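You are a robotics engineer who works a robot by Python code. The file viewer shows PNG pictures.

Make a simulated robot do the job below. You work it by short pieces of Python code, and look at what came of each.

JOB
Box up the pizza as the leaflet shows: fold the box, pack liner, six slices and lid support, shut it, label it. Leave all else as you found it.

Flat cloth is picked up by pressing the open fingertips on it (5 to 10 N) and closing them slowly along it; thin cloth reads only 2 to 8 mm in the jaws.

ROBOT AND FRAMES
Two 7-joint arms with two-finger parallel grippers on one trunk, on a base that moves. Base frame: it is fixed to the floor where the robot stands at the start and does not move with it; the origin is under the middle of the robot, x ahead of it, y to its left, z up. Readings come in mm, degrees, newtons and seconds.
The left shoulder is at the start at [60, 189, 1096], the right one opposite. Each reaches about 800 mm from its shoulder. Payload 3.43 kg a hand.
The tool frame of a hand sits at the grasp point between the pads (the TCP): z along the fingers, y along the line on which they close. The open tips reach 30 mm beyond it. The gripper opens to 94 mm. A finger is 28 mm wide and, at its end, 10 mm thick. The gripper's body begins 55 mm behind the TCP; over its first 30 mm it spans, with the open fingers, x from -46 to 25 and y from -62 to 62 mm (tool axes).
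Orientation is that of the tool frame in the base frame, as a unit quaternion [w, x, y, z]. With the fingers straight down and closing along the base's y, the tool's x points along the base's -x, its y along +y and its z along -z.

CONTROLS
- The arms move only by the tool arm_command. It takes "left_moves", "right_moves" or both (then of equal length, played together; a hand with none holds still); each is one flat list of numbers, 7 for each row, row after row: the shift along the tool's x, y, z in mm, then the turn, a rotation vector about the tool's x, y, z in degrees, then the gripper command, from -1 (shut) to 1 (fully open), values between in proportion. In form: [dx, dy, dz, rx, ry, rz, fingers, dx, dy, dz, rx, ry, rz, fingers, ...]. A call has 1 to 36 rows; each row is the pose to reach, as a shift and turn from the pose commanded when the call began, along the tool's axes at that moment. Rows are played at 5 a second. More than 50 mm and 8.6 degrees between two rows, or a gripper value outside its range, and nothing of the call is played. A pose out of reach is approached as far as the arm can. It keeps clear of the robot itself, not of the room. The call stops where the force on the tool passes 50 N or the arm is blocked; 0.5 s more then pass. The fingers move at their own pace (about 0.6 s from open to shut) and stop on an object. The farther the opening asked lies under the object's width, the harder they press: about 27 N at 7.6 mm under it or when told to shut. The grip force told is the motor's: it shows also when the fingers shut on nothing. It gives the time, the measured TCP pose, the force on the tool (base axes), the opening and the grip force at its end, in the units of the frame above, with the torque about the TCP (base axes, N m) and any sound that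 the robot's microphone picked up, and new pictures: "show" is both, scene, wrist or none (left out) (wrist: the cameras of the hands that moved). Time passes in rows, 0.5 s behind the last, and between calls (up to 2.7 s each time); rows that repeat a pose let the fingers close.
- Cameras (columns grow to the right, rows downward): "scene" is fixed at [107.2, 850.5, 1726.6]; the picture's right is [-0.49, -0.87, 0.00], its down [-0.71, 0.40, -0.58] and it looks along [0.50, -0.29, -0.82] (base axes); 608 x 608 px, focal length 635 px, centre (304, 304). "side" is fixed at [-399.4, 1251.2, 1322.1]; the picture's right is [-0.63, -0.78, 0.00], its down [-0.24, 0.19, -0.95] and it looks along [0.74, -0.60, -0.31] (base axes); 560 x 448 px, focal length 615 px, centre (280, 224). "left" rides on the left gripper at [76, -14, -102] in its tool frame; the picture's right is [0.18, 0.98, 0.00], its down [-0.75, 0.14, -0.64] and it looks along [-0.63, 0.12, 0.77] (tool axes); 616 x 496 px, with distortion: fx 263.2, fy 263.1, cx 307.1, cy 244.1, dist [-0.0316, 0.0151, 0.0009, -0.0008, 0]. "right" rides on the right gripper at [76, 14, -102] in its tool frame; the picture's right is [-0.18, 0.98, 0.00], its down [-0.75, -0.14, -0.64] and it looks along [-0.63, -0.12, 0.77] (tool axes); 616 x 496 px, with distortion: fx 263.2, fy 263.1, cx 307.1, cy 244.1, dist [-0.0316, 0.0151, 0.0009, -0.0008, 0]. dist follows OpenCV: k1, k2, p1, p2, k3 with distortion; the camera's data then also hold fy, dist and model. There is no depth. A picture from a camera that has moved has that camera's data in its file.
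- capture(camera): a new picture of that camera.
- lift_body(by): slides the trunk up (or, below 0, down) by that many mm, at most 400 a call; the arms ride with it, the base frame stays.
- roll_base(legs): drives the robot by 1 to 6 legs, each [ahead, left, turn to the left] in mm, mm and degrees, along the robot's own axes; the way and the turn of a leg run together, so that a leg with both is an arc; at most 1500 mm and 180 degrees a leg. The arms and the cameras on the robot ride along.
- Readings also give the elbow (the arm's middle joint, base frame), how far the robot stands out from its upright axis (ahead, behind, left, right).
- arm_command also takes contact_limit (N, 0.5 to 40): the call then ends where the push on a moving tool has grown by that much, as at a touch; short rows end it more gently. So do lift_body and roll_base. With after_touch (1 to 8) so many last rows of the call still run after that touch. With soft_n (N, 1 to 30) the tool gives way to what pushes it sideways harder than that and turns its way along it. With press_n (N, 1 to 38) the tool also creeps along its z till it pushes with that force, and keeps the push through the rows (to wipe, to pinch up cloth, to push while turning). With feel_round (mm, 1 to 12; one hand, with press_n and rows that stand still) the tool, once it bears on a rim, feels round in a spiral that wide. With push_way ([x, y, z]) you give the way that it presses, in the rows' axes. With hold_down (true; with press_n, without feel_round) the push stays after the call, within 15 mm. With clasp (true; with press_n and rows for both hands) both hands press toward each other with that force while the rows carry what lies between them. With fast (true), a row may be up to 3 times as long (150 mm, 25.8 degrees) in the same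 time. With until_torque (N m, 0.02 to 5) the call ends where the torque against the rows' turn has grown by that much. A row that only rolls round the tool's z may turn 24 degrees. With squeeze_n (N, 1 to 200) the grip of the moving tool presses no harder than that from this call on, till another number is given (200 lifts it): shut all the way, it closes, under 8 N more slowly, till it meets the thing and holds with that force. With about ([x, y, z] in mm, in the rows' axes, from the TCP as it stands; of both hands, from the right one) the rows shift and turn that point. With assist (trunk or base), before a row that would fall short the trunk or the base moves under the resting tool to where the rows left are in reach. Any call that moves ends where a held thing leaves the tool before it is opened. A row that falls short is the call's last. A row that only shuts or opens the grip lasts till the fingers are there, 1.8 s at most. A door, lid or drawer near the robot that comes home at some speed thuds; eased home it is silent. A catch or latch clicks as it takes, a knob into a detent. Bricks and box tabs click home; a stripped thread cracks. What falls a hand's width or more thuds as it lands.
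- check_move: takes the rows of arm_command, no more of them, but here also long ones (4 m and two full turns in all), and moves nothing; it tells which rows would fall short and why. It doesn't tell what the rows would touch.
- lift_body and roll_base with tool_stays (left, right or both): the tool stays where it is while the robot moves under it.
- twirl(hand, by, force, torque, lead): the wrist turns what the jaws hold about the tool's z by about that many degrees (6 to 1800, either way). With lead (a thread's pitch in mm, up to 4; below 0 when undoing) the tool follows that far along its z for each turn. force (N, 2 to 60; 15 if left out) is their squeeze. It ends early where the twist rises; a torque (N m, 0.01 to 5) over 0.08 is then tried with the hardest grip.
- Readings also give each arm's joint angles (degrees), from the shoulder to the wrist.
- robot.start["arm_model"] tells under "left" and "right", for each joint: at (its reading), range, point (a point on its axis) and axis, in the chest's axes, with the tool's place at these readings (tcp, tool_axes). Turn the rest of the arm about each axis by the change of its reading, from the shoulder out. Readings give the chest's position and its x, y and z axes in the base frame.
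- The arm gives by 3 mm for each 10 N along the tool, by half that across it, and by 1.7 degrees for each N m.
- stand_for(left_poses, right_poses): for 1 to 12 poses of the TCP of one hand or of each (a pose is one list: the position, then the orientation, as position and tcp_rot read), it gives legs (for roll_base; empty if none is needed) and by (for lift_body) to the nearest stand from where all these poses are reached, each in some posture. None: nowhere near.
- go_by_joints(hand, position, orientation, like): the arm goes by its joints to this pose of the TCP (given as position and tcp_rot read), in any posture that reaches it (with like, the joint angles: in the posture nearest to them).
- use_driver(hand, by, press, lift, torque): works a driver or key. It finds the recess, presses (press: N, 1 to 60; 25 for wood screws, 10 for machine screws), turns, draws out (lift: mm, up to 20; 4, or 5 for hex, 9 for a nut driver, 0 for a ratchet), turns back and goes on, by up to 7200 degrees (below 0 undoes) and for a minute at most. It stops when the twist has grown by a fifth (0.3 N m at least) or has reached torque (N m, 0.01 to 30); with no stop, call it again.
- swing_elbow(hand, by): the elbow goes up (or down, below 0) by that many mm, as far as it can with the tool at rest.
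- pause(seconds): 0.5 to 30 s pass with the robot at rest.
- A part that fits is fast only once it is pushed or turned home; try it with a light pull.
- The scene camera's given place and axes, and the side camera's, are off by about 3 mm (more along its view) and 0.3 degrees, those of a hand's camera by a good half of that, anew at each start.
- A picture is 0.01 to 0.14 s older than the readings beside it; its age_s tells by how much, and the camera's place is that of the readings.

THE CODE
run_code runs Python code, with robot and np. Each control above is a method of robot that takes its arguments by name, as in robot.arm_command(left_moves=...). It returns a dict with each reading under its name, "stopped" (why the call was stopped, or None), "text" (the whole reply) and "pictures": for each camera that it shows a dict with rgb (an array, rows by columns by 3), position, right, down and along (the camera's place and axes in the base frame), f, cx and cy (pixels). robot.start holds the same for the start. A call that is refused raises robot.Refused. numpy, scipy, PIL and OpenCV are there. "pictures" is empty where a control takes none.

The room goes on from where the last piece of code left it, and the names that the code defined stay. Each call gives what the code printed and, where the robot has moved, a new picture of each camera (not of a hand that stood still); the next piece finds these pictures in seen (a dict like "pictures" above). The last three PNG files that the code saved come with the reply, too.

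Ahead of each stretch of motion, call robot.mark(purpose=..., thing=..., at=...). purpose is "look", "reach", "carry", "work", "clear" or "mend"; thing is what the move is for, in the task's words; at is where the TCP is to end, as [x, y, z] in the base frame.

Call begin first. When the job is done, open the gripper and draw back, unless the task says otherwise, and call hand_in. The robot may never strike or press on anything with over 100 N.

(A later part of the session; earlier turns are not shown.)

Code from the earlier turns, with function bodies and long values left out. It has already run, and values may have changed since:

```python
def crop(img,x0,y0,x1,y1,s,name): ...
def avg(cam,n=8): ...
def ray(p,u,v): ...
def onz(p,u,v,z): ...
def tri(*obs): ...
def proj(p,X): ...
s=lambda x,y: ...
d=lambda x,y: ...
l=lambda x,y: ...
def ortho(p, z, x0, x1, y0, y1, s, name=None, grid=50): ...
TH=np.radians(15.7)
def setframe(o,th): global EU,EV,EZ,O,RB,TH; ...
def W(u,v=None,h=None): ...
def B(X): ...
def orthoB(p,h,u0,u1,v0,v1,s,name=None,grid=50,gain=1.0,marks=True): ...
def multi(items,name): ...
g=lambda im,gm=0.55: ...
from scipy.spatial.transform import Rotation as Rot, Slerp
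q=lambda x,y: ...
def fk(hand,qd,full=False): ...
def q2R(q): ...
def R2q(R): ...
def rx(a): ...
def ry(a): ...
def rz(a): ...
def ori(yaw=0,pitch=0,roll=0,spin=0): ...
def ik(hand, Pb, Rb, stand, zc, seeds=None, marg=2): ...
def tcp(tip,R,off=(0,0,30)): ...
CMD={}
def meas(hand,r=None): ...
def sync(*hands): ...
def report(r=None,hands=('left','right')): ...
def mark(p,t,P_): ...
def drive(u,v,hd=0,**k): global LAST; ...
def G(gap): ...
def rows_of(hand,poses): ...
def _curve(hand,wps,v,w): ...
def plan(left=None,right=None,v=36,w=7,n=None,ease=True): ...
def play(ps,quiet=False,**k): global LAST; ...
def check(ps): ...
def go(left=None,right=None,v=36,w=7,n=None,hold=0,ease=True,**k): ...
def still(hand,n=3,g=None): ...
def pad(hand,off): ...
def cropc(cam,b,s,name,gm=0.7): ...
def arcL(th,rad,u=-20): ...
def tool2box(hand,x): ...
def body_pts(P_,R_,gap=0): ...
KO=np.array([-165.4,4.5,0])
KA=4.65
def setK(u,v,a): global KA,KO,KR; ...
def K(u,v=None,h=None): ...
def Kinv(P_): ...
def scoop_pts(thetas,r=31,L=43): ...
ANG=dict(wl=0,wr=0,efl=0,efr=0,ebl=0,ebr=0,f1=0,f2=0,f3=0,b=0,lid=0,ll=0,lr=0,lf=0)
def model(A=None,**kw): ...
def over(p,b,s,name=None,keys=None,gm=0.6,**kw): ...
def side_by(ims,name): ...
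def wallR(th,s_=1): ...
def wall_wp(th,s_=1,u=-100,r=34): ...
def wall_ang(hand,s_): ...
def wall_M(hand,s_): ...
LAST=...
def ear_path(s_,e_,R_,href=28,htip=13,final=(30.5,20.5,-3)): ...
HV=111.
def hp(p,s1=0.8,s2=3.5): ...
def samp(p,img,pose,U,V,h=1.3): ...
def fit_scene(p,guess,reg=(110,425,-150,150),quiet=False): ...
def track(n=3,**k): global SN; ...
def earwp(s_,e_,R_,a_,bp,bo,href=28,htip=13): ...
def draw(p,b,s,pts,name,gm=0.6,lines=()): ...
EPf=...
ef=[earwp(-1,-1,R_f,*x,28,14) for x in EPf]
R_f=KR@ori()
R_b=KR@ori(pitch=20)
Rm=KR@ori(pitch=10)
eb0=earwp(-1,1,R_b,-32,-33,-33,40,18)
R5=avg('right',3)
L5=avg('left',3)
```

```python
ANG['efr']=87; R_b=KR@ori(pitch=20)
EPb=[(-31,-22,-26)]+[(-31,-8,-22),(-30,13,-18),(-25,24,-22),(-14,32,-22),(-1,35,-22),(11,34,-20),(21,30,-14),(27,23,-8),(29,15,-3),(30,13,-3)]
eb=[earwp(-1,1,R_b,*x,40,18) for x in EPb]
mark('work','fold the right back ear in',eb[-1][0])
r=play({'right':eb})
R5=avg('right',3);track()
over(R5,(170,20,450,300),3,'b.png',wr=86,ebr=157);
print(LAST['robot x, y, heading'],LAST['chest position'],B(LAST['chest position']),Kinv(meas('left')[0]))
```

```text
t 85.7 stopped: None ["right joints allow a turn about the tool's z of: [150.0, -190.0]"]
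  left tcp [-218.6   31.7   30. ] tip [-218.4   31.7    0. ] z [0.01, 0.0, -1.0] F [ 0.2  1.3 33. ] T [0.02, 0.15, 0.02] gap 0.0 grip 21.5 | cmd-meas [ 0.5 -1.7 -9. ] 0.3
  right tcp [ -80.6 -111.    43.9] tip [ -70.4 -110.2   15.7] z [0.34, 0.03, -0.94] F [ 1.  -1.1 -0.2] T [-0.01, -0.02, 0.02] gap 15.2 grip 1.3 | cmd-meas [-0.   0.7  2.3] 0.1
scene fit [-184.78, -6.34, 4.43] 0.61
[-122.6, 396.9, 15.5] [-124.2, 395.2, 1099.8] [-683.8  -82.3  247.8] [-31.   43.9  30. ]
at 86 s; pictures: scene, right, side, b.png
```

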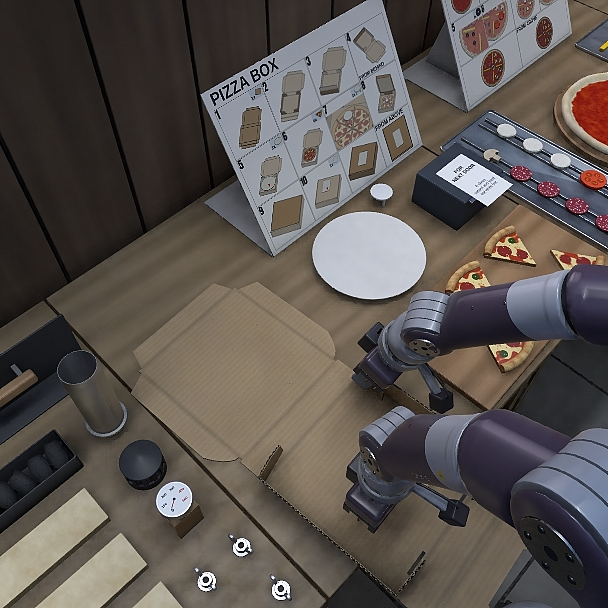

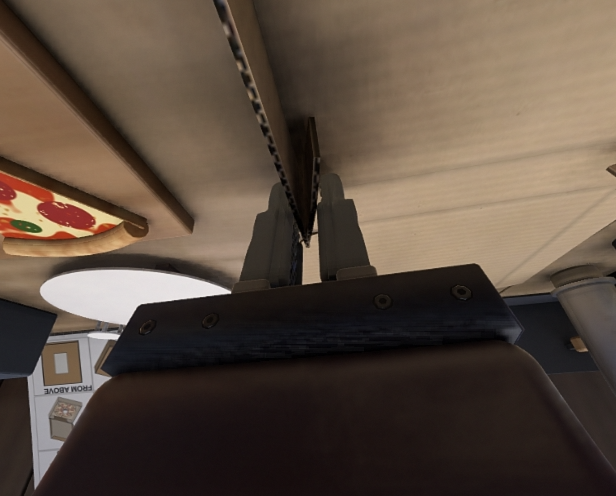

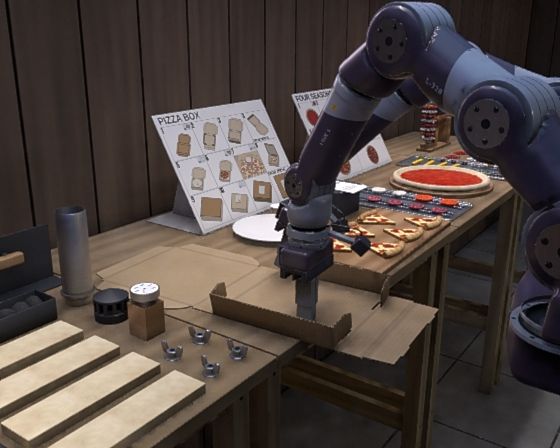

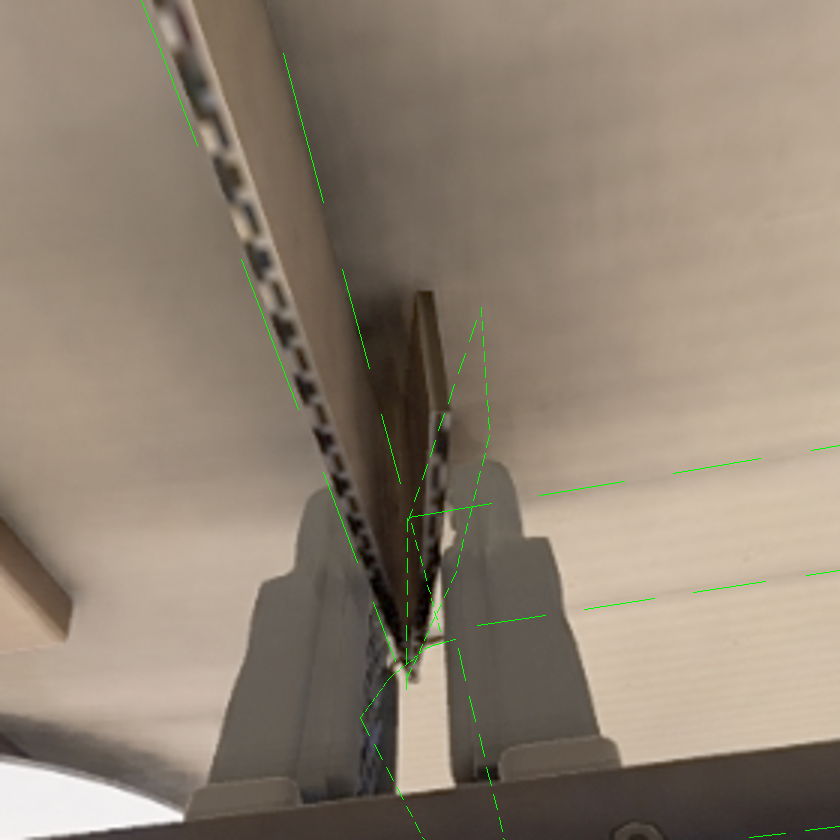

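```python
ANG['ebr']=88
CF=(0,-10,30); VF=-15
def fR(p): return KR@ori(pitch=p,roll=12,spin=90)
def fwp(x,z,p,gap=0,off=None):
    R_=fR(p); return (tcp(K(-115.5+x,VF,z),R_,off or (0,-10-gap/2,30)),R_,G(gap))
def stage1():
    out=[fwp(-101,10,36),fwp(-98,-10,36),fwp(-82,-32,36)]
    for th in (0,10,20,31,42,53):
        t=np.radians(th);p=np.radians(36);L_=92-th*.06
        c=L_*np.array([-np.cos(t),np.sin(t)])+33*np.array([np.sin(p),-np.cos(p)])-5*np.array([np.cos(p),np.sin(p)])
        out.append(fwp(c[0],c[1],36))
    out+=[fwp(-27,54,33),fwp(-17,64,28),fwp(-7,72,23),fwp(2,76,18)]
    return out
def stage2(): return [fwp(11,76,13),fwp(21,72,8),fwp(30,64,4),fwp(35,56,1),fwp(37,52,0)]
K0=(KO[0],KO[1],KA); setK(K0[0]+56,K0[1],K0[2])
s1=stage1();s2=stage2(); pre=fwp(-100,30,36)
R_hl=KR@ori(pitch=10,roll=-18); hold_after=tcp(K(45,35,4),R_hl)
print([Kinv(p_[0]+p_[1]@np.array(CF)).round(0).tolist() for p_ in s1])
setK(*K0)
print(check({'right':[pre]+s1+s2,'left':[(hold_after,R_hl,-1)]*(1+len(s1)+len(s2))}))
for p_ in (pre,s1[1],s1[2],s2[-1]): print(ik('right',p_[0],p_[1],(-683,-82),1098),p_[0]+p_[1]@[0,0,-205])
print(ik('left',hold_after,R_hl,(-683,-82),1098), min((R_hl@[x,y,0])[2] for x in(-14,14) for y in(-10,10)))
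```

```text
[[-217.0, -15.0, 10.0], [-214.0, -15.0, -10.0], [-198.0, -15.0, -32.0], [-192.0, -15.0, -30.0], [-190.0, -15.0, -14.0], [-185.0, -15.0, 1.0], [-177.0, -15.0, 17.0], [-167.0, -15.0, 30.0], [-154.0, -15.0, 41.0], [-143.0, -15.0, 54.0], [-133.0, -15.0, 64.0], [-123.0, -15.0, 72.0], [-114.0, -15.0, 76.0]]
right hand would fall short: row 14 (row 14: the arm can't take that pose from this posture; short by 13.0 mm and 5.0 degrees; another posture of the arm reaches the last pose; with assist the robot looks for a place from which the rows are in reach)
(np.float64(0.0), array([ -52.4,   17.5,   29.7,  132.1, -147.6,   37.1,  109.3])) [-484.7  -91.3  210.2]
(np.float64(0.0), array([ -52. ,   16.6,   45.7,  119.7, -149.8,   39.4,  111.6])) [-482.7  -91.2  170.2]
(np.float64(0.0), array([ -49.2,   25.7,   41. ,  118.6, -154.2,   42.3,  113.6])) [-466.7  -89.9  148.2]
(np.float64(0.0), array([-24.8,  36.3,  13.8,  85.3,  17. ,  41.8, -82.2])) [-211.5  -80.3  281.9]
(np.float64(0.0), array([ -1.3,  48.3,  15. ,  72.3,  29.2,  35.8, -15.2])) -5.402259176530252
at 86 s; pictures: scene, side
```

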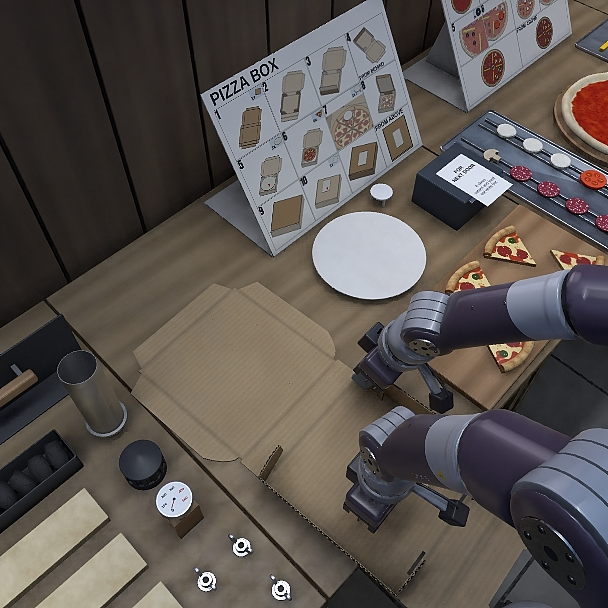

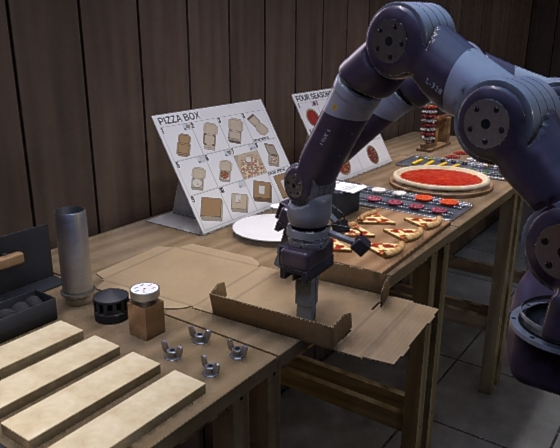

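```python
def stand():
    c=B(LAST['chest position']); return (c[0]-1.5,c[1]-1.5,LAST['robot x, y, heading'][2]-np.degrees(TH)),LAST['chest position'][2]
def trace(hand,poses,q0=None,every=1,st=None):
    q=np.array(q0 if q0 is not None else LAST[hand+'_joint angles']); st=st or stand(); worst=0
    for i,p_ in enumerate(poses):
        e,q1=ik(hand,p_[0],p_[1],*st,seeds=[q]); dq=np.abs(q1-q).max(); q=q1
        if every and (i%every==0 or e>1): print(i,e,q.round(0),'dq',round(dq))
    return q
FR=0
def fR(p): return KR@ori(pitch=p,roll=FR,spin=90)
setK(K0[0]+56,K0[1],K0[2]); s1=stage1();s2=stage2(); pre=fwp(-100,30,36); setK(*K0)
Rm1=KR@ori(pitch=14,spin=25);Rm2=KR@ori(pitch=24,spin=65)
rel=[earwp(-1,1,R_b,22,32,-12,40,24)+(1.5,),earwp(-1,1,R_b,6,36,-16,40,40)+(1.3,),earwp(-1,1,R_b,2,34,-16,55,64)+(1.2,)]
psA=plan(right=rel+[(tcp(K(10,-125,80),Rm1),Rm1,-1,4),(tcp(K(-110,-95,75),Rm2),Rm2,-1,6),pre+(5,)],
   left=[(CMD['left'][0],CMD['left'][1],-1,3),(CMD['left'][0]+[0,0,26],CMD['left'][1],-1,2),(tcp(K(20,38,20),R_hl),R_hl,-1,7),(tcp(K(45,35,14),R_hl),R_hl,-1,4),(tcp(K(45,35,7),R_hl),R_hl,-1,3)])
print(len(psA['right']))
trace('right',psA['right']+s1+s2)
print(check(psA)); print(check({'right':psA['right'][::2]+s1+s2}))
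```

```text
19
0 0.0 [-18.  49.  14.  69. -10.  29.  22.] dq 11
1 0.0 [-19.  49.  15.  66.  -9.  31.  21.] dq 3
2 0.0 [-18.  49.  15.  63.  -8.  34.  20.] dq 4
3 0.0 [-18.  47.  15.  62.  -8.  37.  19.] dq 3
4 0.0 [-18.  45.  15.  64.  -7.  38.  13.] dq 6
5 0.0 [-18.  39.  15.  73.  -6.  36.   6.] dq 9
6 0.0 [-18.  33.  15.  84.  -6.  33.  -1.] dq 11
7 0.0 [-18.  29.  15.  92.  -7.  31.  -6.] dq 8
8 0.0 [-20.  25.  15. 100. -11.  26.  -7.] dq 8
9 0.0 [-22.  22.  15. 107. -17.  21.  -6.] dq 7
10 0.0 [-24.  19.  15. 113. -27.  16.  -1.] dq 10
11 0.0 [-27.  17.  15. 119. -42.  13.   9.] dq 15
12 0.0 [-30.  15.  15. 124. -63.  11.  26.] dq 21
13 0.0 [-33.  14.  15. 128. -87.  12.  46.] dq 24
14 0.0 [ -38.   15.   15.  132. -106.   16.   65.] dq 19
15 0.0 [ -43.   17.   15.  134. -116.   21.   76.] dq 11
16 0.0 [ -49.   21.   15.  135. -121.   26.   82.] dq 6
17 0.0 [ -55.   25.   15.  135. -122.   32.   84.] dq 6
18 0.0 [ -58.   28.   15.  134. -122.   34.   85.] dq 3
19 0.0 [ -58.   32.   15.  133. -127.   36.   91.] dq 6
20 0.0 [ -58.   37.   15.  132. -131.   38.   95.] dq 5
21 0.0 [ -55.   42.   15.  128. -134.   39.   96.] dq 5
22 0.0 [ -54.   41.   15.  128. -134.   39.   95.] dq 1
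23 0.0 [ -54.   38.   15.  128. -132.   37.   92.] dq 3
24 0.0 [ -53.   35.   15.  129. -130.   35.   88.] dq 4
25 0.0 [ -52.   32.   15.  128. -127.   33.   83.] dq 5
26 0.0 [ -50.   29.   15.  127. -124.   30.   77.] dq 5
27 0.0 [ -48.   28.   15.  125. -120.   28.   72.] dq 6
28 0.0 [ -46.   25.   15.  122. -109.   22.   57.] dq 15
29 0.0 [-43.  23.  15. 116. -82.  17.  26.] dq 31
30 0.0 [-40.  23.  15. 111. -48.  18. -11.] dq 37
31 0.0 [-37.  24.  15. 104. -25.  23. -35.] dq 24
32 0.0 [-35.  27.  15.  98. -13.  30. -48.] dq 14
33 0.0 [-33.  30.  15.  90.  -6.  38. -57.] dq 8
34 0.0 [-32.  34.  15.  84.  -3.  43. -61.] dq 7
35 0.0 [-31.  37.  15.  79.  -1.  48. -63.] dq 5
36 0.0 [-30.  39.  15.  77.  -0.  49. -64.] dq 2
every row is in reach
right hand would fall short: row 24, 25, 26, 27, 28 (row 24: the arm would meet the other arm; short by 6.0 mm and 3.0 degrees; the last pose is in reach with the trunk moved by 300.0 mm; with assist the robot looks for a place from which the rows are in reach)
at 86 s; pictures: scene, side
```

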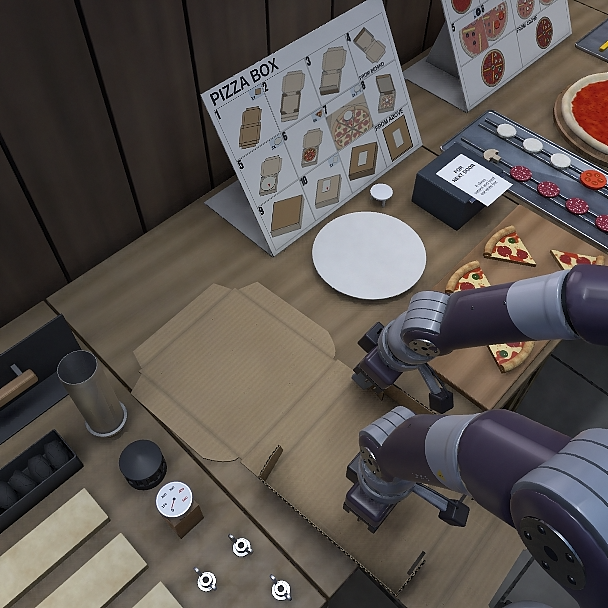

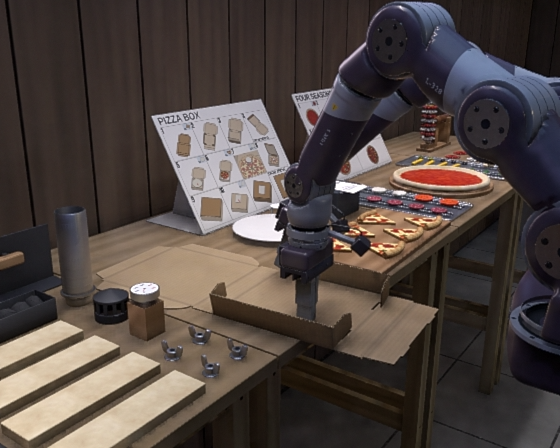

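```python
n_=len(s1)+len(s2)
print(check({'right':psA['right'][::2]+s1+s2,'left':psA['left'][::2]+[(hold_after,R_hl,-1)]*n_}))
mark('reach','front wall of the box',psA['right'][-1][0])
r=play(psA)
r=play(still('left',3),press_n=10)
track()
```

```text
every row is in reach
t 90.6 stopped: None ["left joints allow a turn about the tool's z of: [150.0, -200.0]", "right joints allow a turn about the tool's z of: [130.0, -260.0]"]
  left tcp [-149.6   39.6   32.3] tip [-144.    31.1    4.1] z [0.19, -0.28, -0.94] F [-1.  -0.2  9.4] T [0.04, 0.09, -0.02] gap 0.0 grip 21.1 | cmd-meas [ 1.5 -2.2  2.8] 0.7
  right tcp [-367.6  -42.2   45.3] tip [-350.   -40.9   21. ] z [0.59, 0.04, -0.81] F [ 0.6 -0.4  0.1] T [0.01, 0.01, -0.01] gap 0.0 grip 19.3 | cmd-meas [ 0.1 -1.4  3.1] 0.2
t 91.4 stopped: None ["left joints allow a turn about the tool's z of: [150.0, -200.0]"]
  left tcp [-149.6   39.6   32.2] tip [-144.    31.1    4. ] z [0.19, -0.28, -0.94] F [-2.6  0.5 11.8] T [-0.03, 0.15, 0.0] gap 0.0 grip 20.6 | cmd-meas [ 0.7 -0.6 -3.4] 0.0
  right tcp [-367.8  -42.4   45.5] tip [-350.2  -41.1   21.2] z [0.59, 0.04, -0.81] F [ 0.6 -0.3 -0.2] T [0.02, -0.01, -0.02] gap 0.0 grip 20.1 | cmd-meas [ 0.2 -1.2  2.9] 0.2
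scene fit [-184.97, -6.19, 4.39] 0.58
at 91 s; pictures: scene, right, left, side
```

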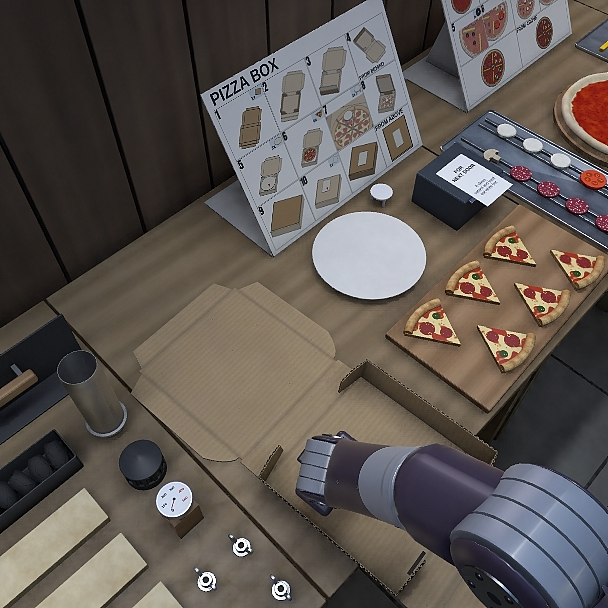

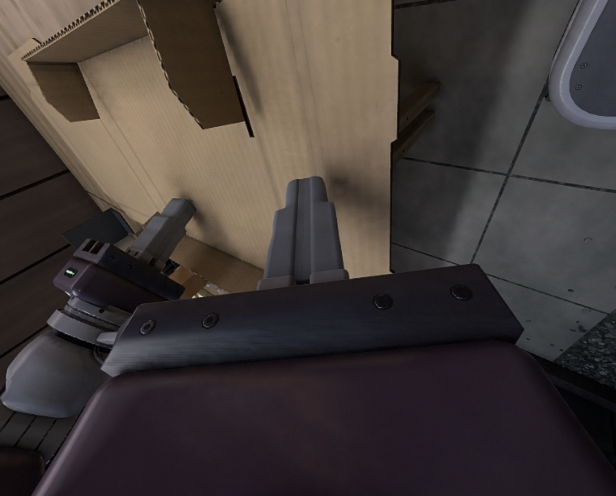

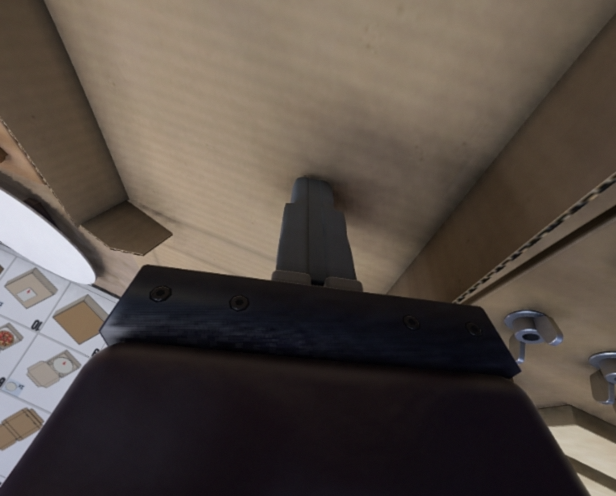

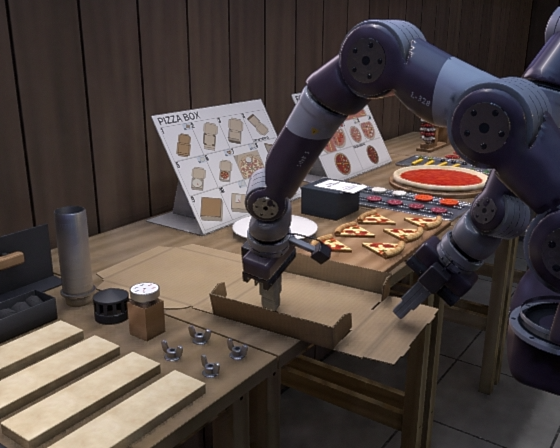

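```python
def down(hand): return [float(x) for x in CMD[hand][1].T@np.array([0,0,-1.])]
P0,R0=CMD['left']
mark('carry','pizza box',P0+[57,0,0])
ps={'left':[(P0+np.array([57,0,0])*s_,R0,-1) for s_ in (.04,.14,.28,.43,.58,.73,.87,.96,1)]}
r=play(ps,press_n=10,push_way=down('left'))
mark('work','hold the box floor down',CMD['left'][0])
r=play(still('left',3),press_n=33,hold_down=True,push_way=down('left'))
setK(KO[0]+56,KO[1],KA); track()
R5=avg('right',3);L5=avg('left',3)
side_by([over(SN,(180,300,540,608),2.2),over(R5,(0,0,450,300),2)],'a.png')
```

```text
t 93.7 stopped: None ["left joints allow a turn about the tool's z of: [160.0, -180.0]"]
  left tcp [-93.3  41.4  32.5] tip [-87.9  32.8   4.3] z [0.18, -0.29, -0.94] F [-3.4  0.3 10.2] T [-0.04, 0.24, -0.03] gap 0.0 grip 21.6 | cmd-meas [ 0.8 -0.5 -3. ] 0.0
  right tcp [-368.2  -42.6   45.6] tip [-350.6  -41.3   21.3] z [0.59, 0.04, -0.81] F [-0.   0.9  0. ] T [0.0, 0.0, 0.0] gap 0.0 grip 20.3 | cmd-meas [ 0.6 -1.   2.8] 0.2
t 94.5 stopped: None ["left joints allow a turn about the tool's z of: [160.0, -190.0]"]
  left tcp [-92.8  40.2  30.7] tip [-87.2  31.4   2.6] z [0.19, -0.29, -0.94] F [-6.6  0.3 31.7] T [-0.16, 0.48, -0.05] gap 0.0 grip 21.4 | cmd-meas [ 1.9 -1.4 -9.1] 0.0
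  right tcp [-371.5  -43.3   46.8] tip [-353.8  -41.9   22.5] z [0.59, 0.04, -0.81] F [ 1.2  0.3 -0.2] T [0.01, -0.07, -0.03] gap 0.0 grip 20.4 | cmd-meas [ 3.9 -0.4  1.6] 0.3
scene fit [-128.93, -6.41, 4.32] 0.59
at 95 s; pictures: scene, left, side, a.png
```

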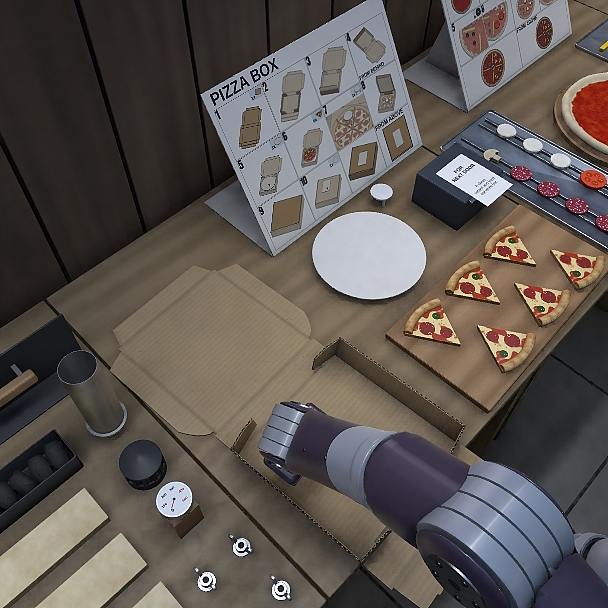

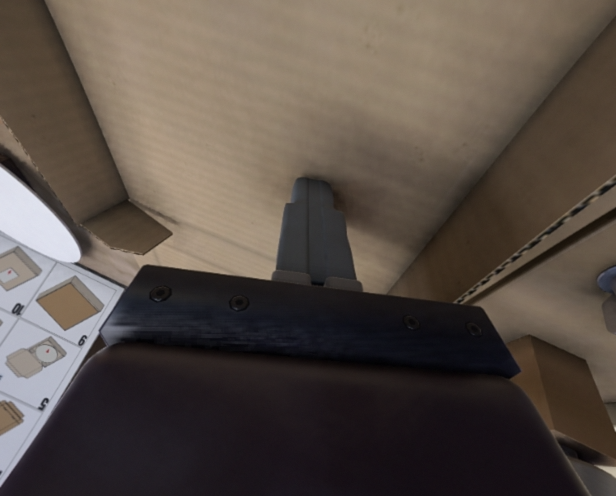

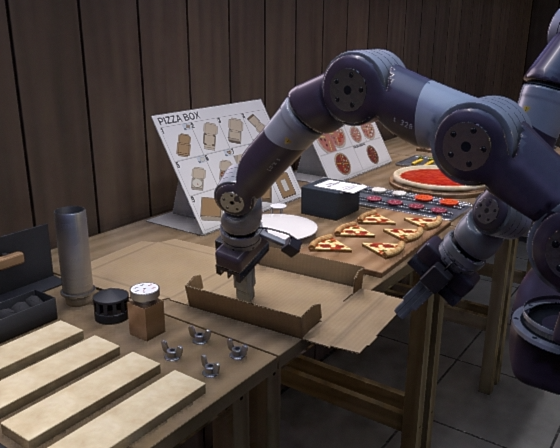

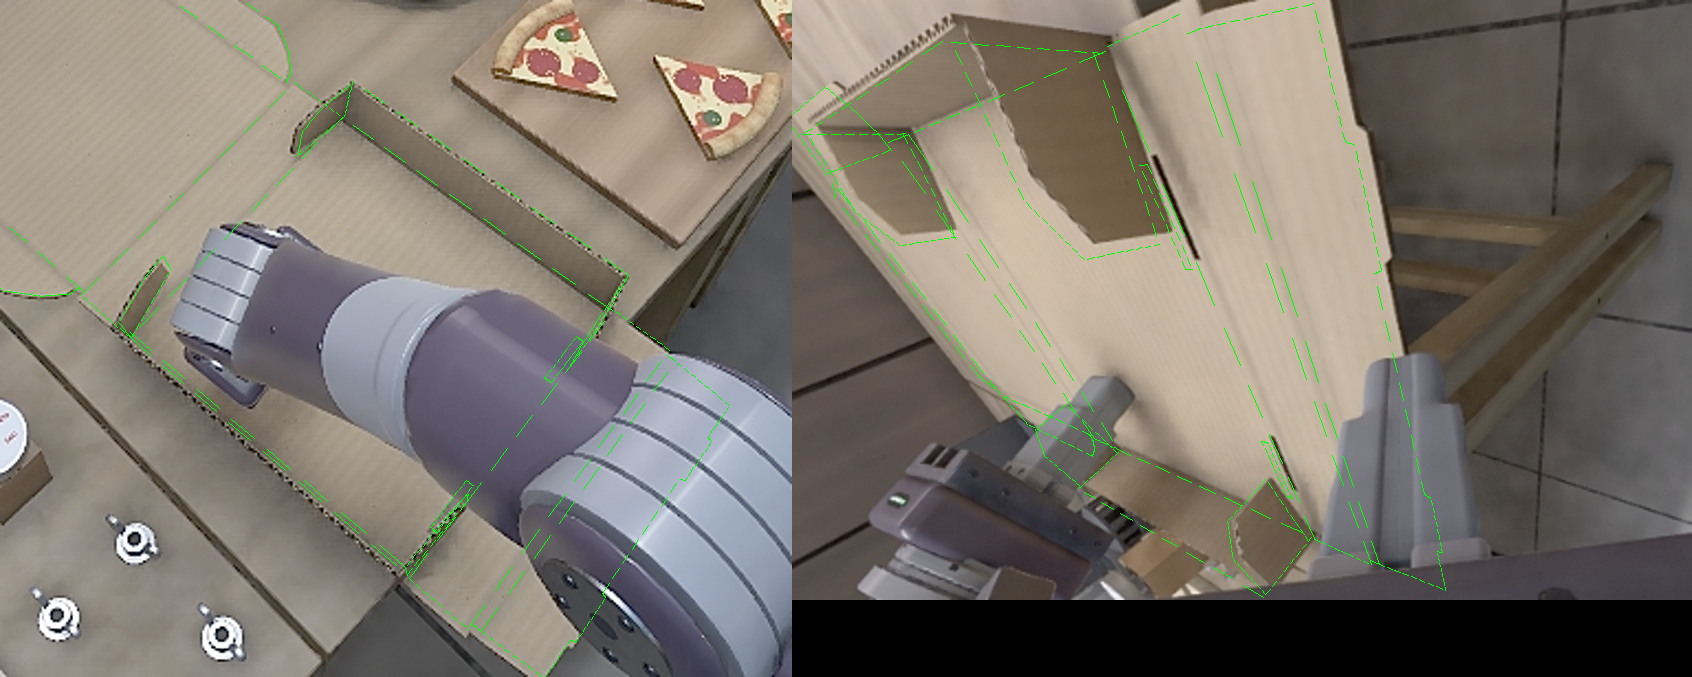

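```python
sync('right')
s1=stage1()
def subdiv(a,b): return ((a[0]+b[0])/2,Slerp([0,1],Rot.from_matrix([a[1],b[1]]))(.5).as_matrix(),(a[2]+b[2])/2)
path=s1[:10]+[subdiv(s1[9],s1[10]),s1[10],subdiv(s1[10],s1[11]),s1[11],s1[12]]
print(check({'right':path}))
mark('work','fold the front wall up',path[-1][0])
r=play({'right':path}); print(Kinv(pad('right',CF))+[115.5,0,0])
track();R5=avg('right',3);L5=avg('left',3);D5=avg('side',3)
side_by([over(R5,(60,0,450,300),2.2,f1=85,f2=8,f3=8),over(D5,(250,220,450,370),4,f1=85,f2=8,f3=8)],'a.png')
```

```text
every row is in reach
t 98.0 stopped: None ["right joints allow a turn about the tool's z of: [210.0, -130.0]"]
  left tcp [-92.6  40.3  30.7] tip [-87.   31.6   2.6] z [0.19, -0.29, -0.94] F [-5.5 -0.  32.4] T [-0.17, 0.42, -0.05] gap 0.0 grip 21.6 | cmd-meas [ 1.6 -1.5 -9.1] 0.3
  right tcp [-259.2  -35.6  104.2] tip [-250.1  -34.9   75.6] z [0.3, 0.02, -0.95] F [-2.3  0.  -1.6] T [-0.01, 0.08, 0.0] gap 0.0 grip 20.6 | cmd-meas [ 0.   0.8 -2.8] 0.4
[  1.8 -15.7  78.7]
scene fit [-128.74, -6.32, 4.31] 0.59
at 98 s; pictures: scene, right, side, a.png
```

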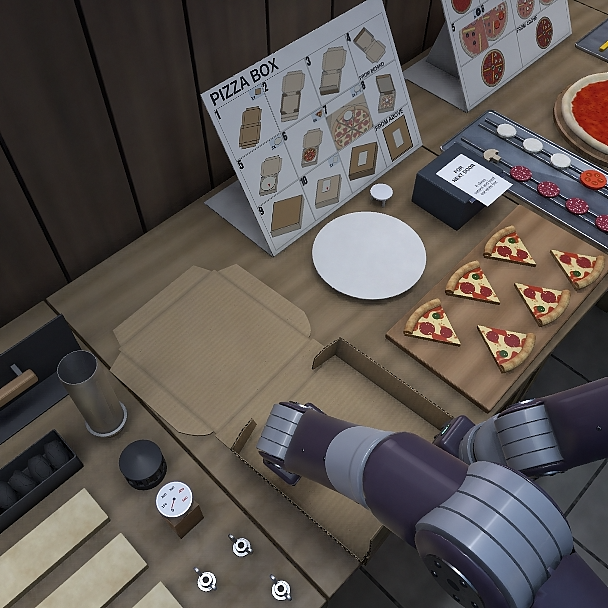

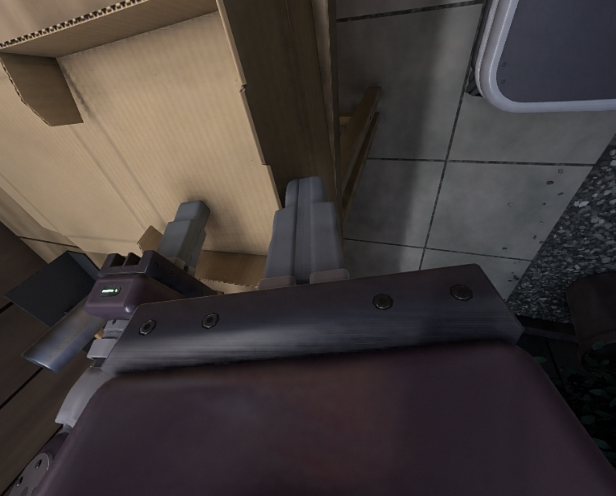

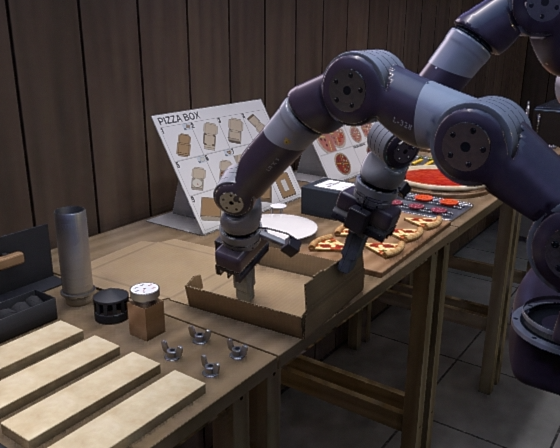

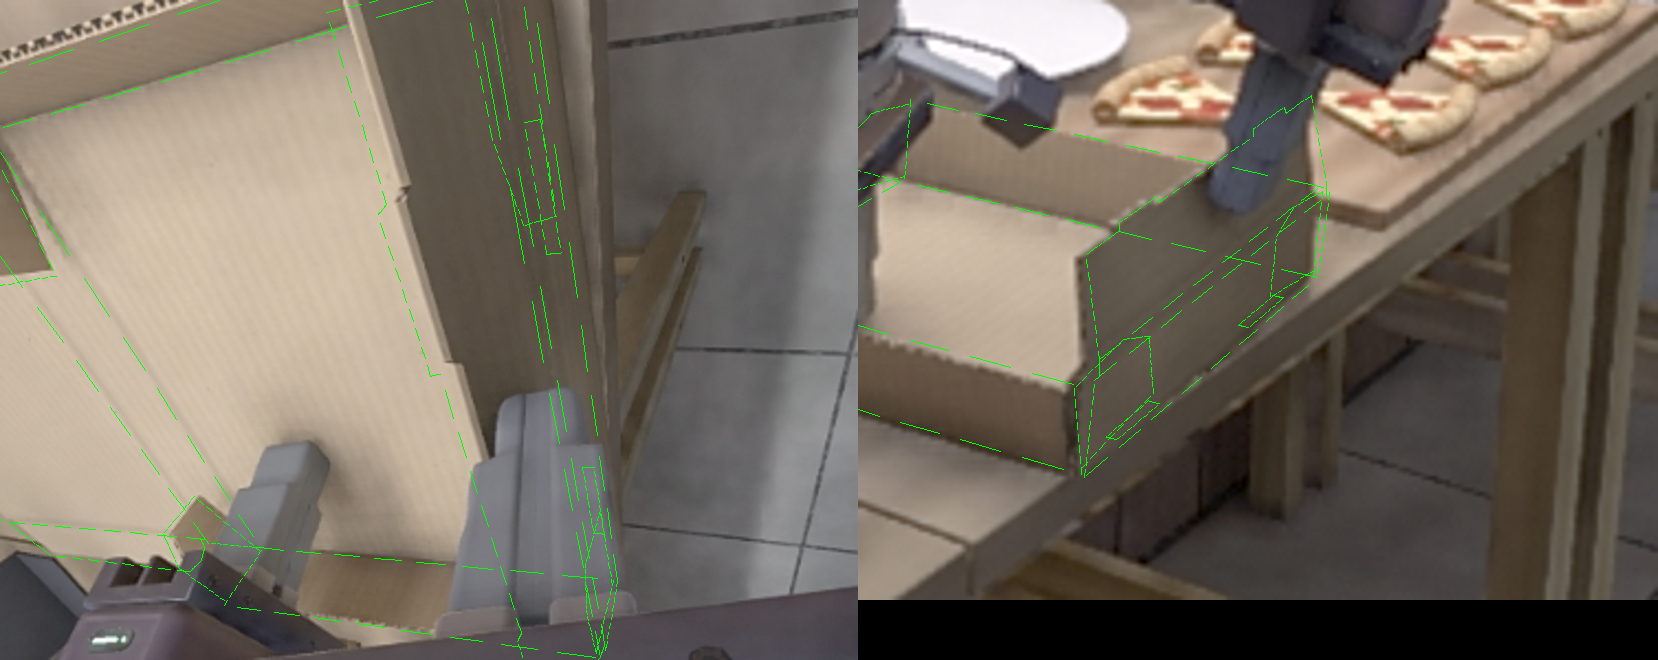

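```python
path=[fwp(10,73,14),fwp(19,69,10),fwp(27,62,6),fwp(32,55,3),fwp(35,49,0),fwp(35.5,46,0)]
mark('work','fold the inner wall over the ears',path[-1][0])
r=play({'right':path}); print(Kinv(pad('right',CF))+[115.5,0,0])
track();R5=avg('right',3);L5=avg('left',3);D5=avg('side',3)
side_by([over(R5,(60,0,450,300),2.2,f1=88,f2=45,f3=45),over(D5,(250,220,450,370),4,f1=88,f2=45,f3=45)],'a.png')
```

```text
t 99.6 stopped: None ["right joints allow a turn about the tool's z of: [230.0, -100.0]"]
  left tcp [-92.5  40.3  30.7] tip [-86.9  31.5   2.6] z [0.19, -0.29, -0.94] F [-5.4  0.7 32.2] T [-0.16, 0.4, -0.04] gap 0.0 grip 20.9 | cmd-meas [ 1.5 -1.5 -9.1] 0.2
  right tcp [-216.   -32.8   82.8] tip [-215.8  -32.8   52.8] z [0.0, 0.0, -1.0] F [-2.  -1.9  8.7] T [-0.0, -0.04, -0.11] gap 0.0 grip 20.0 | cmd-meas [-0.8  1.3 -6.8] 0.4
[ 36.4 -16.3  52.8]
scene fit [-128.68, -6.05, 4.27] 0.6
at 100 s; pictures: scene, right, side, a.png
```

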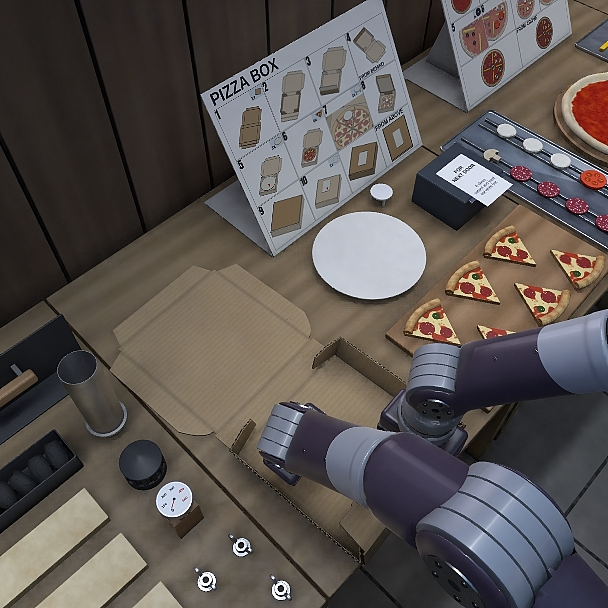

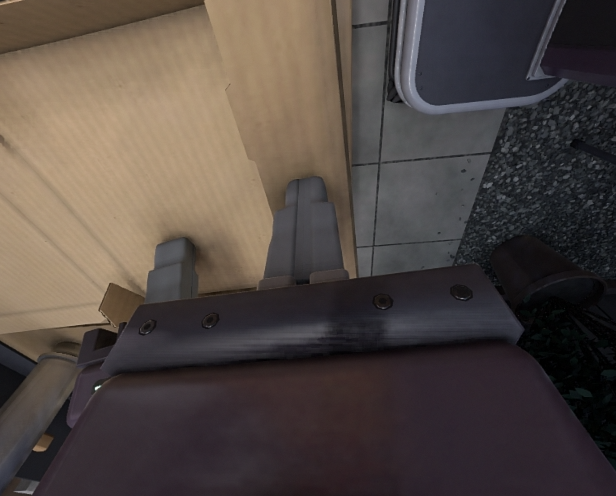

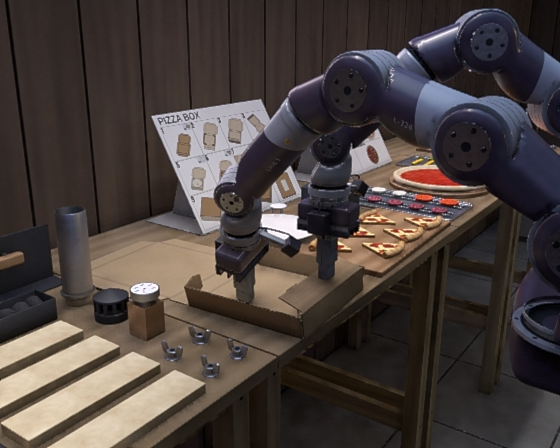

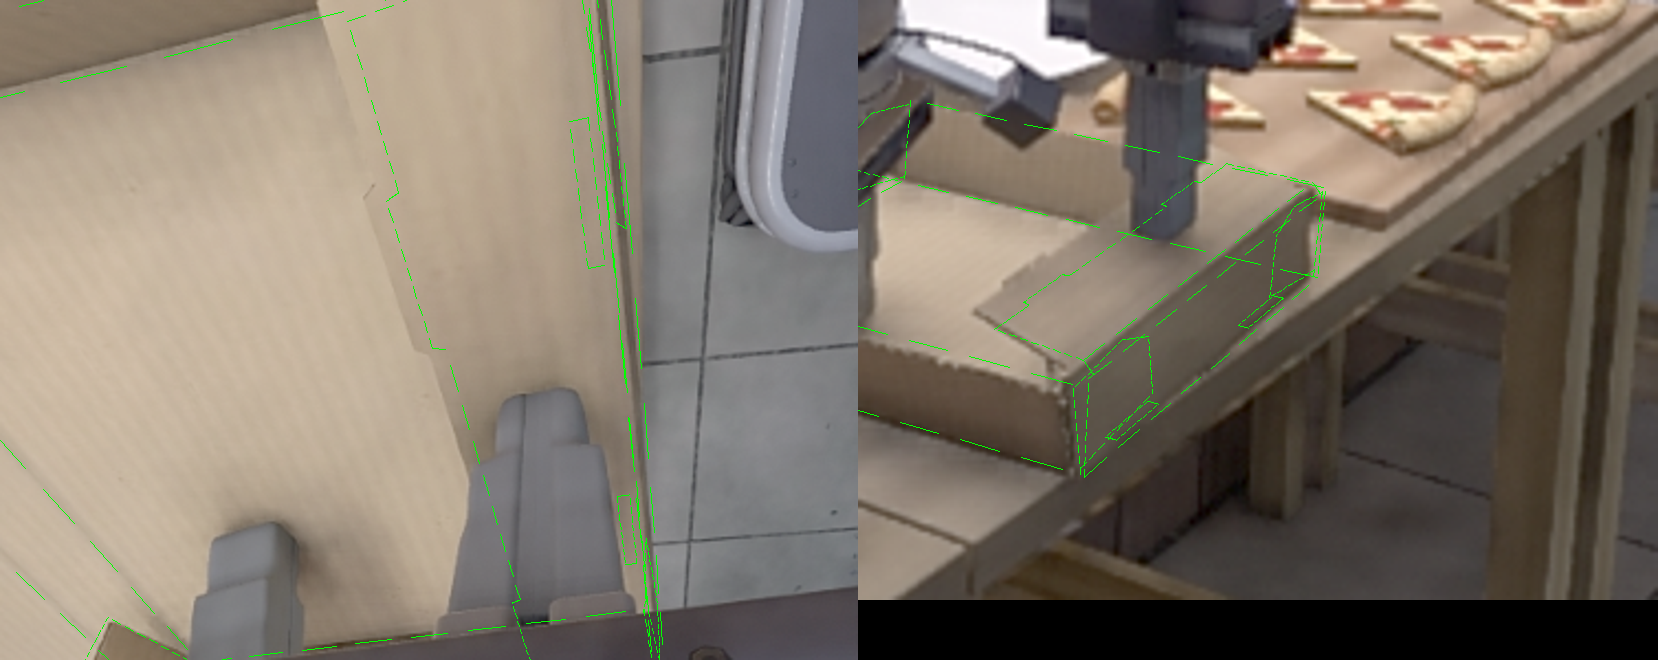

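```python
def pw(xp,z,xo): 
    gap=xp-xo; return fwp(xp-0.8,z,0,gap,(0,-gap/2,30))
path=[pw(27,46,19),pw(27,46,10),pw(28,46,1),pw(28,45.5,-8),pw(28,40,-8),pw(27,33,-7),pw(25,27,-4),pw(21,21,-2.5),pw(17,18,-2),pw(13,16,-2)]
mark('work','fold the inner wall down to its slots',path[-1][0])
r=play({'right':path}); print(Kinv(pad('right',(0,0,30)))+[115.5,0,0])
track();R5=avg('right',3);L5=avg('left',3);D5=avg('side',3)
side_by([over(R5,(150,0,450,300),2.8,f1=90,f2=85,f3=85),over(D5,(250,220,450,370),4,f1=90,f2=85,f3=85)],'a.png')
```

```text
t 101.8 stopped: stopped in row 9 (right hand): the force on the tool passed its limit at 52 N (the readings are from after the stop); the commanded pose is now the measured one ["right joints allow a turn about the tool's z of: [230.0, -110.0]", 'stops so far: 1, the hardest at 52 N', 'stopped in row 9 (right hand): the force on the tool passed its limit at 52 N (the readings are from after the stop); the commanded pose is now the measured one']
  left tcp [-87.4  42.4  32.3] tip [-81.4  33.8   4.2] z [0.2, -0.28, -0.94] F [-1.9  0.5  8.3] T [0.04, 0.08, -0.01] gap 0.0 grip 21.1 | cmd-meas [ -3.6  -3.6 -10.7] 0.6
  right tcp [-220.1  -31.3   79.6] tip [-217.8  -31.1   49.7] z [0.08, 0.01, -1.0] F [-1.7 -1.6  7.8] T [-0.03, -0.16, 0.06] gap 24.0 grip 0.0 | cmd-meas [ 0.3  0.2 -2.4] 0.0
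[ 24.4 -14.9  49.7]
scene fit [-120.85, -4.09, 4.86] 0.61
at 102 s; hardest force stop 52 N; pictures: scene, right, left, side, a.png
```

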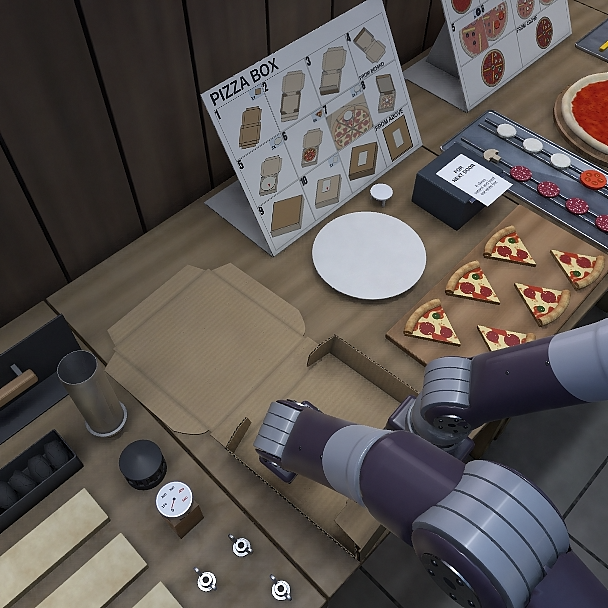

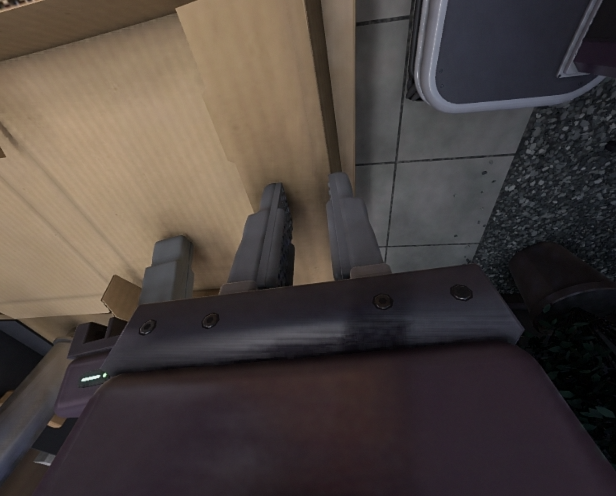

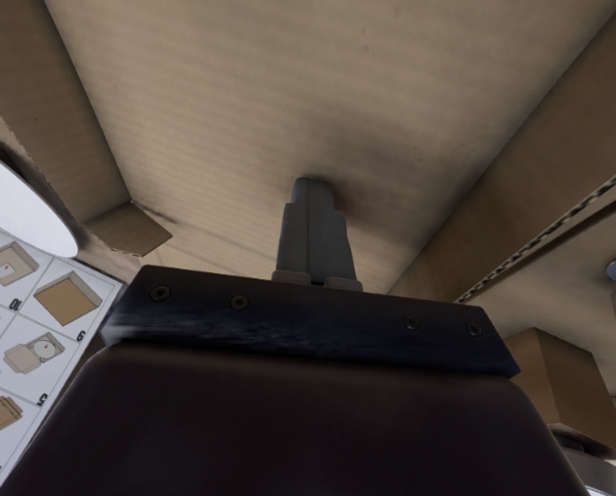

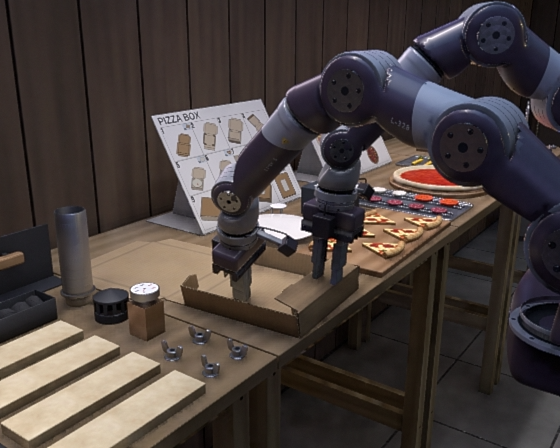

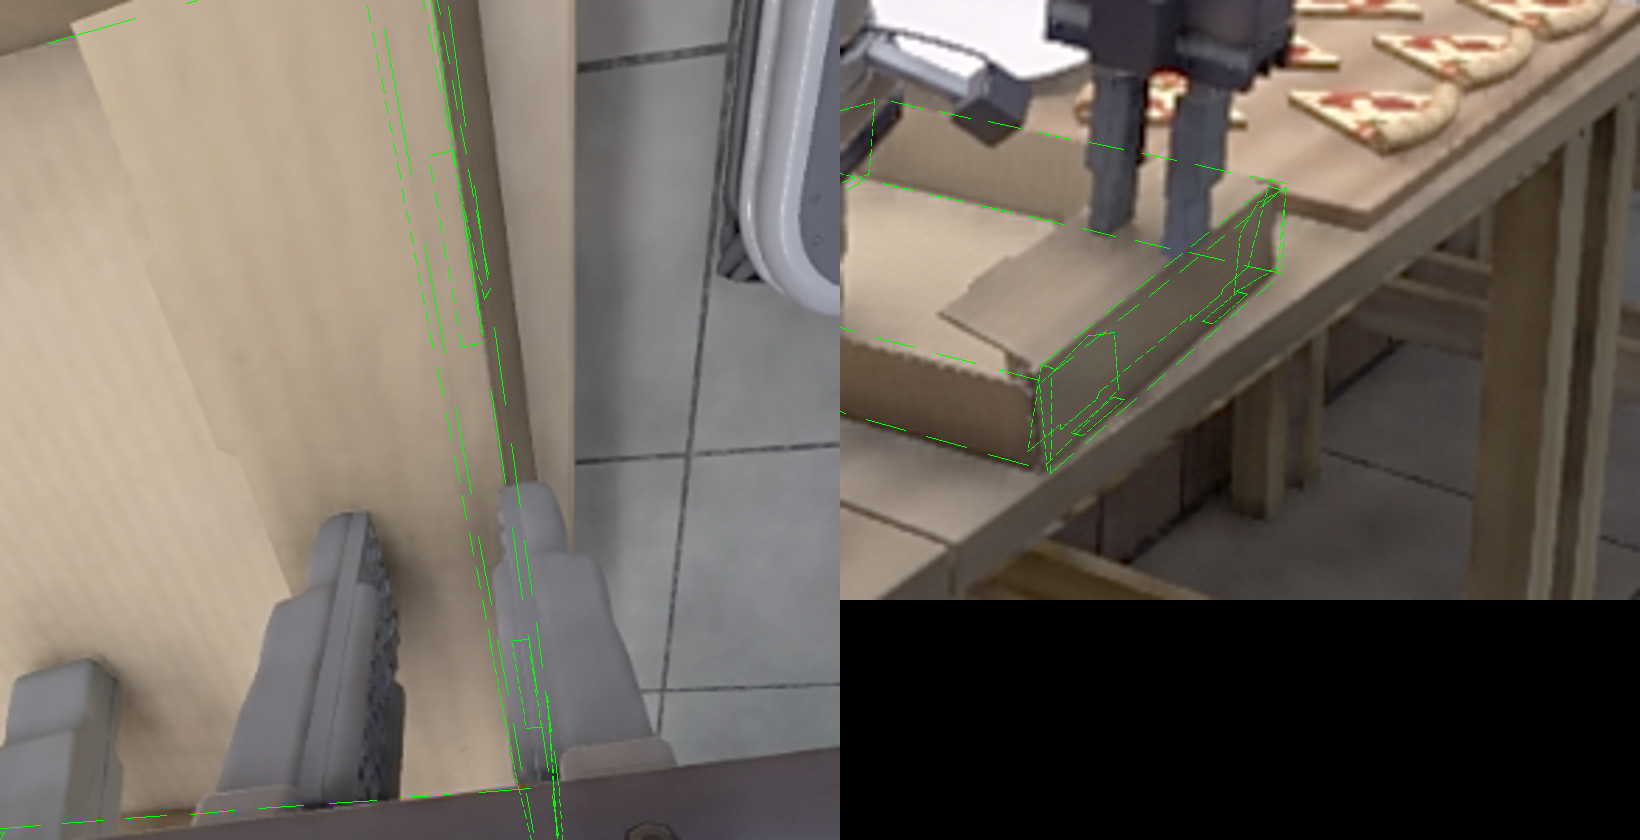

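```python
S7=avg('scene',10);D7=avg('side',10);R7=avg('right',6)
kw=dict(f1=90,f2=45,f3=45,wl=84,wr=84)
side_by([draw(S7,(320,490,400,580),9,[],None),over(S7,(320,490,400,580),9,**kw)],'a.png')
side_by([draw(D7,(265,255,370,345),7,[],None),over(D7,(265,255,370,345),7,**kw)],'b.png')
side_by([draw(R7,(150,0,400,290),3,[],None),over(R7,(150,0,400,290),3,**kw)],'c.png')
print(Kinv(pad('right',(0,12,30)))+[115.5,0,0],Kinv(pad('right',(0,-12,30)))+[115.5,0,0],LAST['right_joint angles'])
print(LAST['text'])
```

```text
[  4.4 -15.1  48.8] [ 28.3 -15.3  50.6] [-31.3, 43.8, -2.3, 94.6, -3.2, 39.9, -60.6]
t: 101.8
left_position: [417.6, 674.0, 884.3]
left_tcp_rot: [0.112, -0.183, 0.967, -0.136]
left_contact_force: [-2.0, 0.0, 8.3]
left_wrist_torque: [0.02, 0.09, -0.01]
left_finger_gap: 0.0
left_grasp_force: 21.1
left_joint angles: [-1.0, 52.8, 6.6, 75.8, 28.8, 36.1, -15.3]
left_elbow: [154.3, 662.1, 1243.6]
right_position: [309.2, 567.7, 931.6]
right_tcp_rot: [-0.031, 0.818, -0.574, 0.022]
right_contact_force: [-1.2, -2.0, 7.8]
right_wrist_torque: [0.01, -0.16, 0.06]
right_finger_gap: 24.0
right_grasp_force: 0.0
right_joint angles: [-31.3, 43.8, -2.3, 94.6, -3.2, 39.9, -60.6]
right_elbow: [148.0, 405.4, 1308.2]
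right joints allow a turn about the tool's z of: [230.0, -110.0]
trunk travel left (down, up): [-672.0, 318.0]
robot x, y, heading: [-122.6, 397.0, 15.5]
stands out: [632.0, 245.0, 256.0, 278.0]
chest position: [-124.0, 397.2, 1097.6]
chest axes: [[0.9633, 0.2686, -0.0007], [-0.2686, 0.9633, -0.0005], [0.0005, 0.0007, 1.0]]
stops so far: 1, the hardest at 52 N
stopped in row 9 (right hand): the force on the tool passed its limit at 52 N (the readings are from after the stop); the commanded pose is now the measured one
at 102 s; pictures: a.png, b.png, c.png
```

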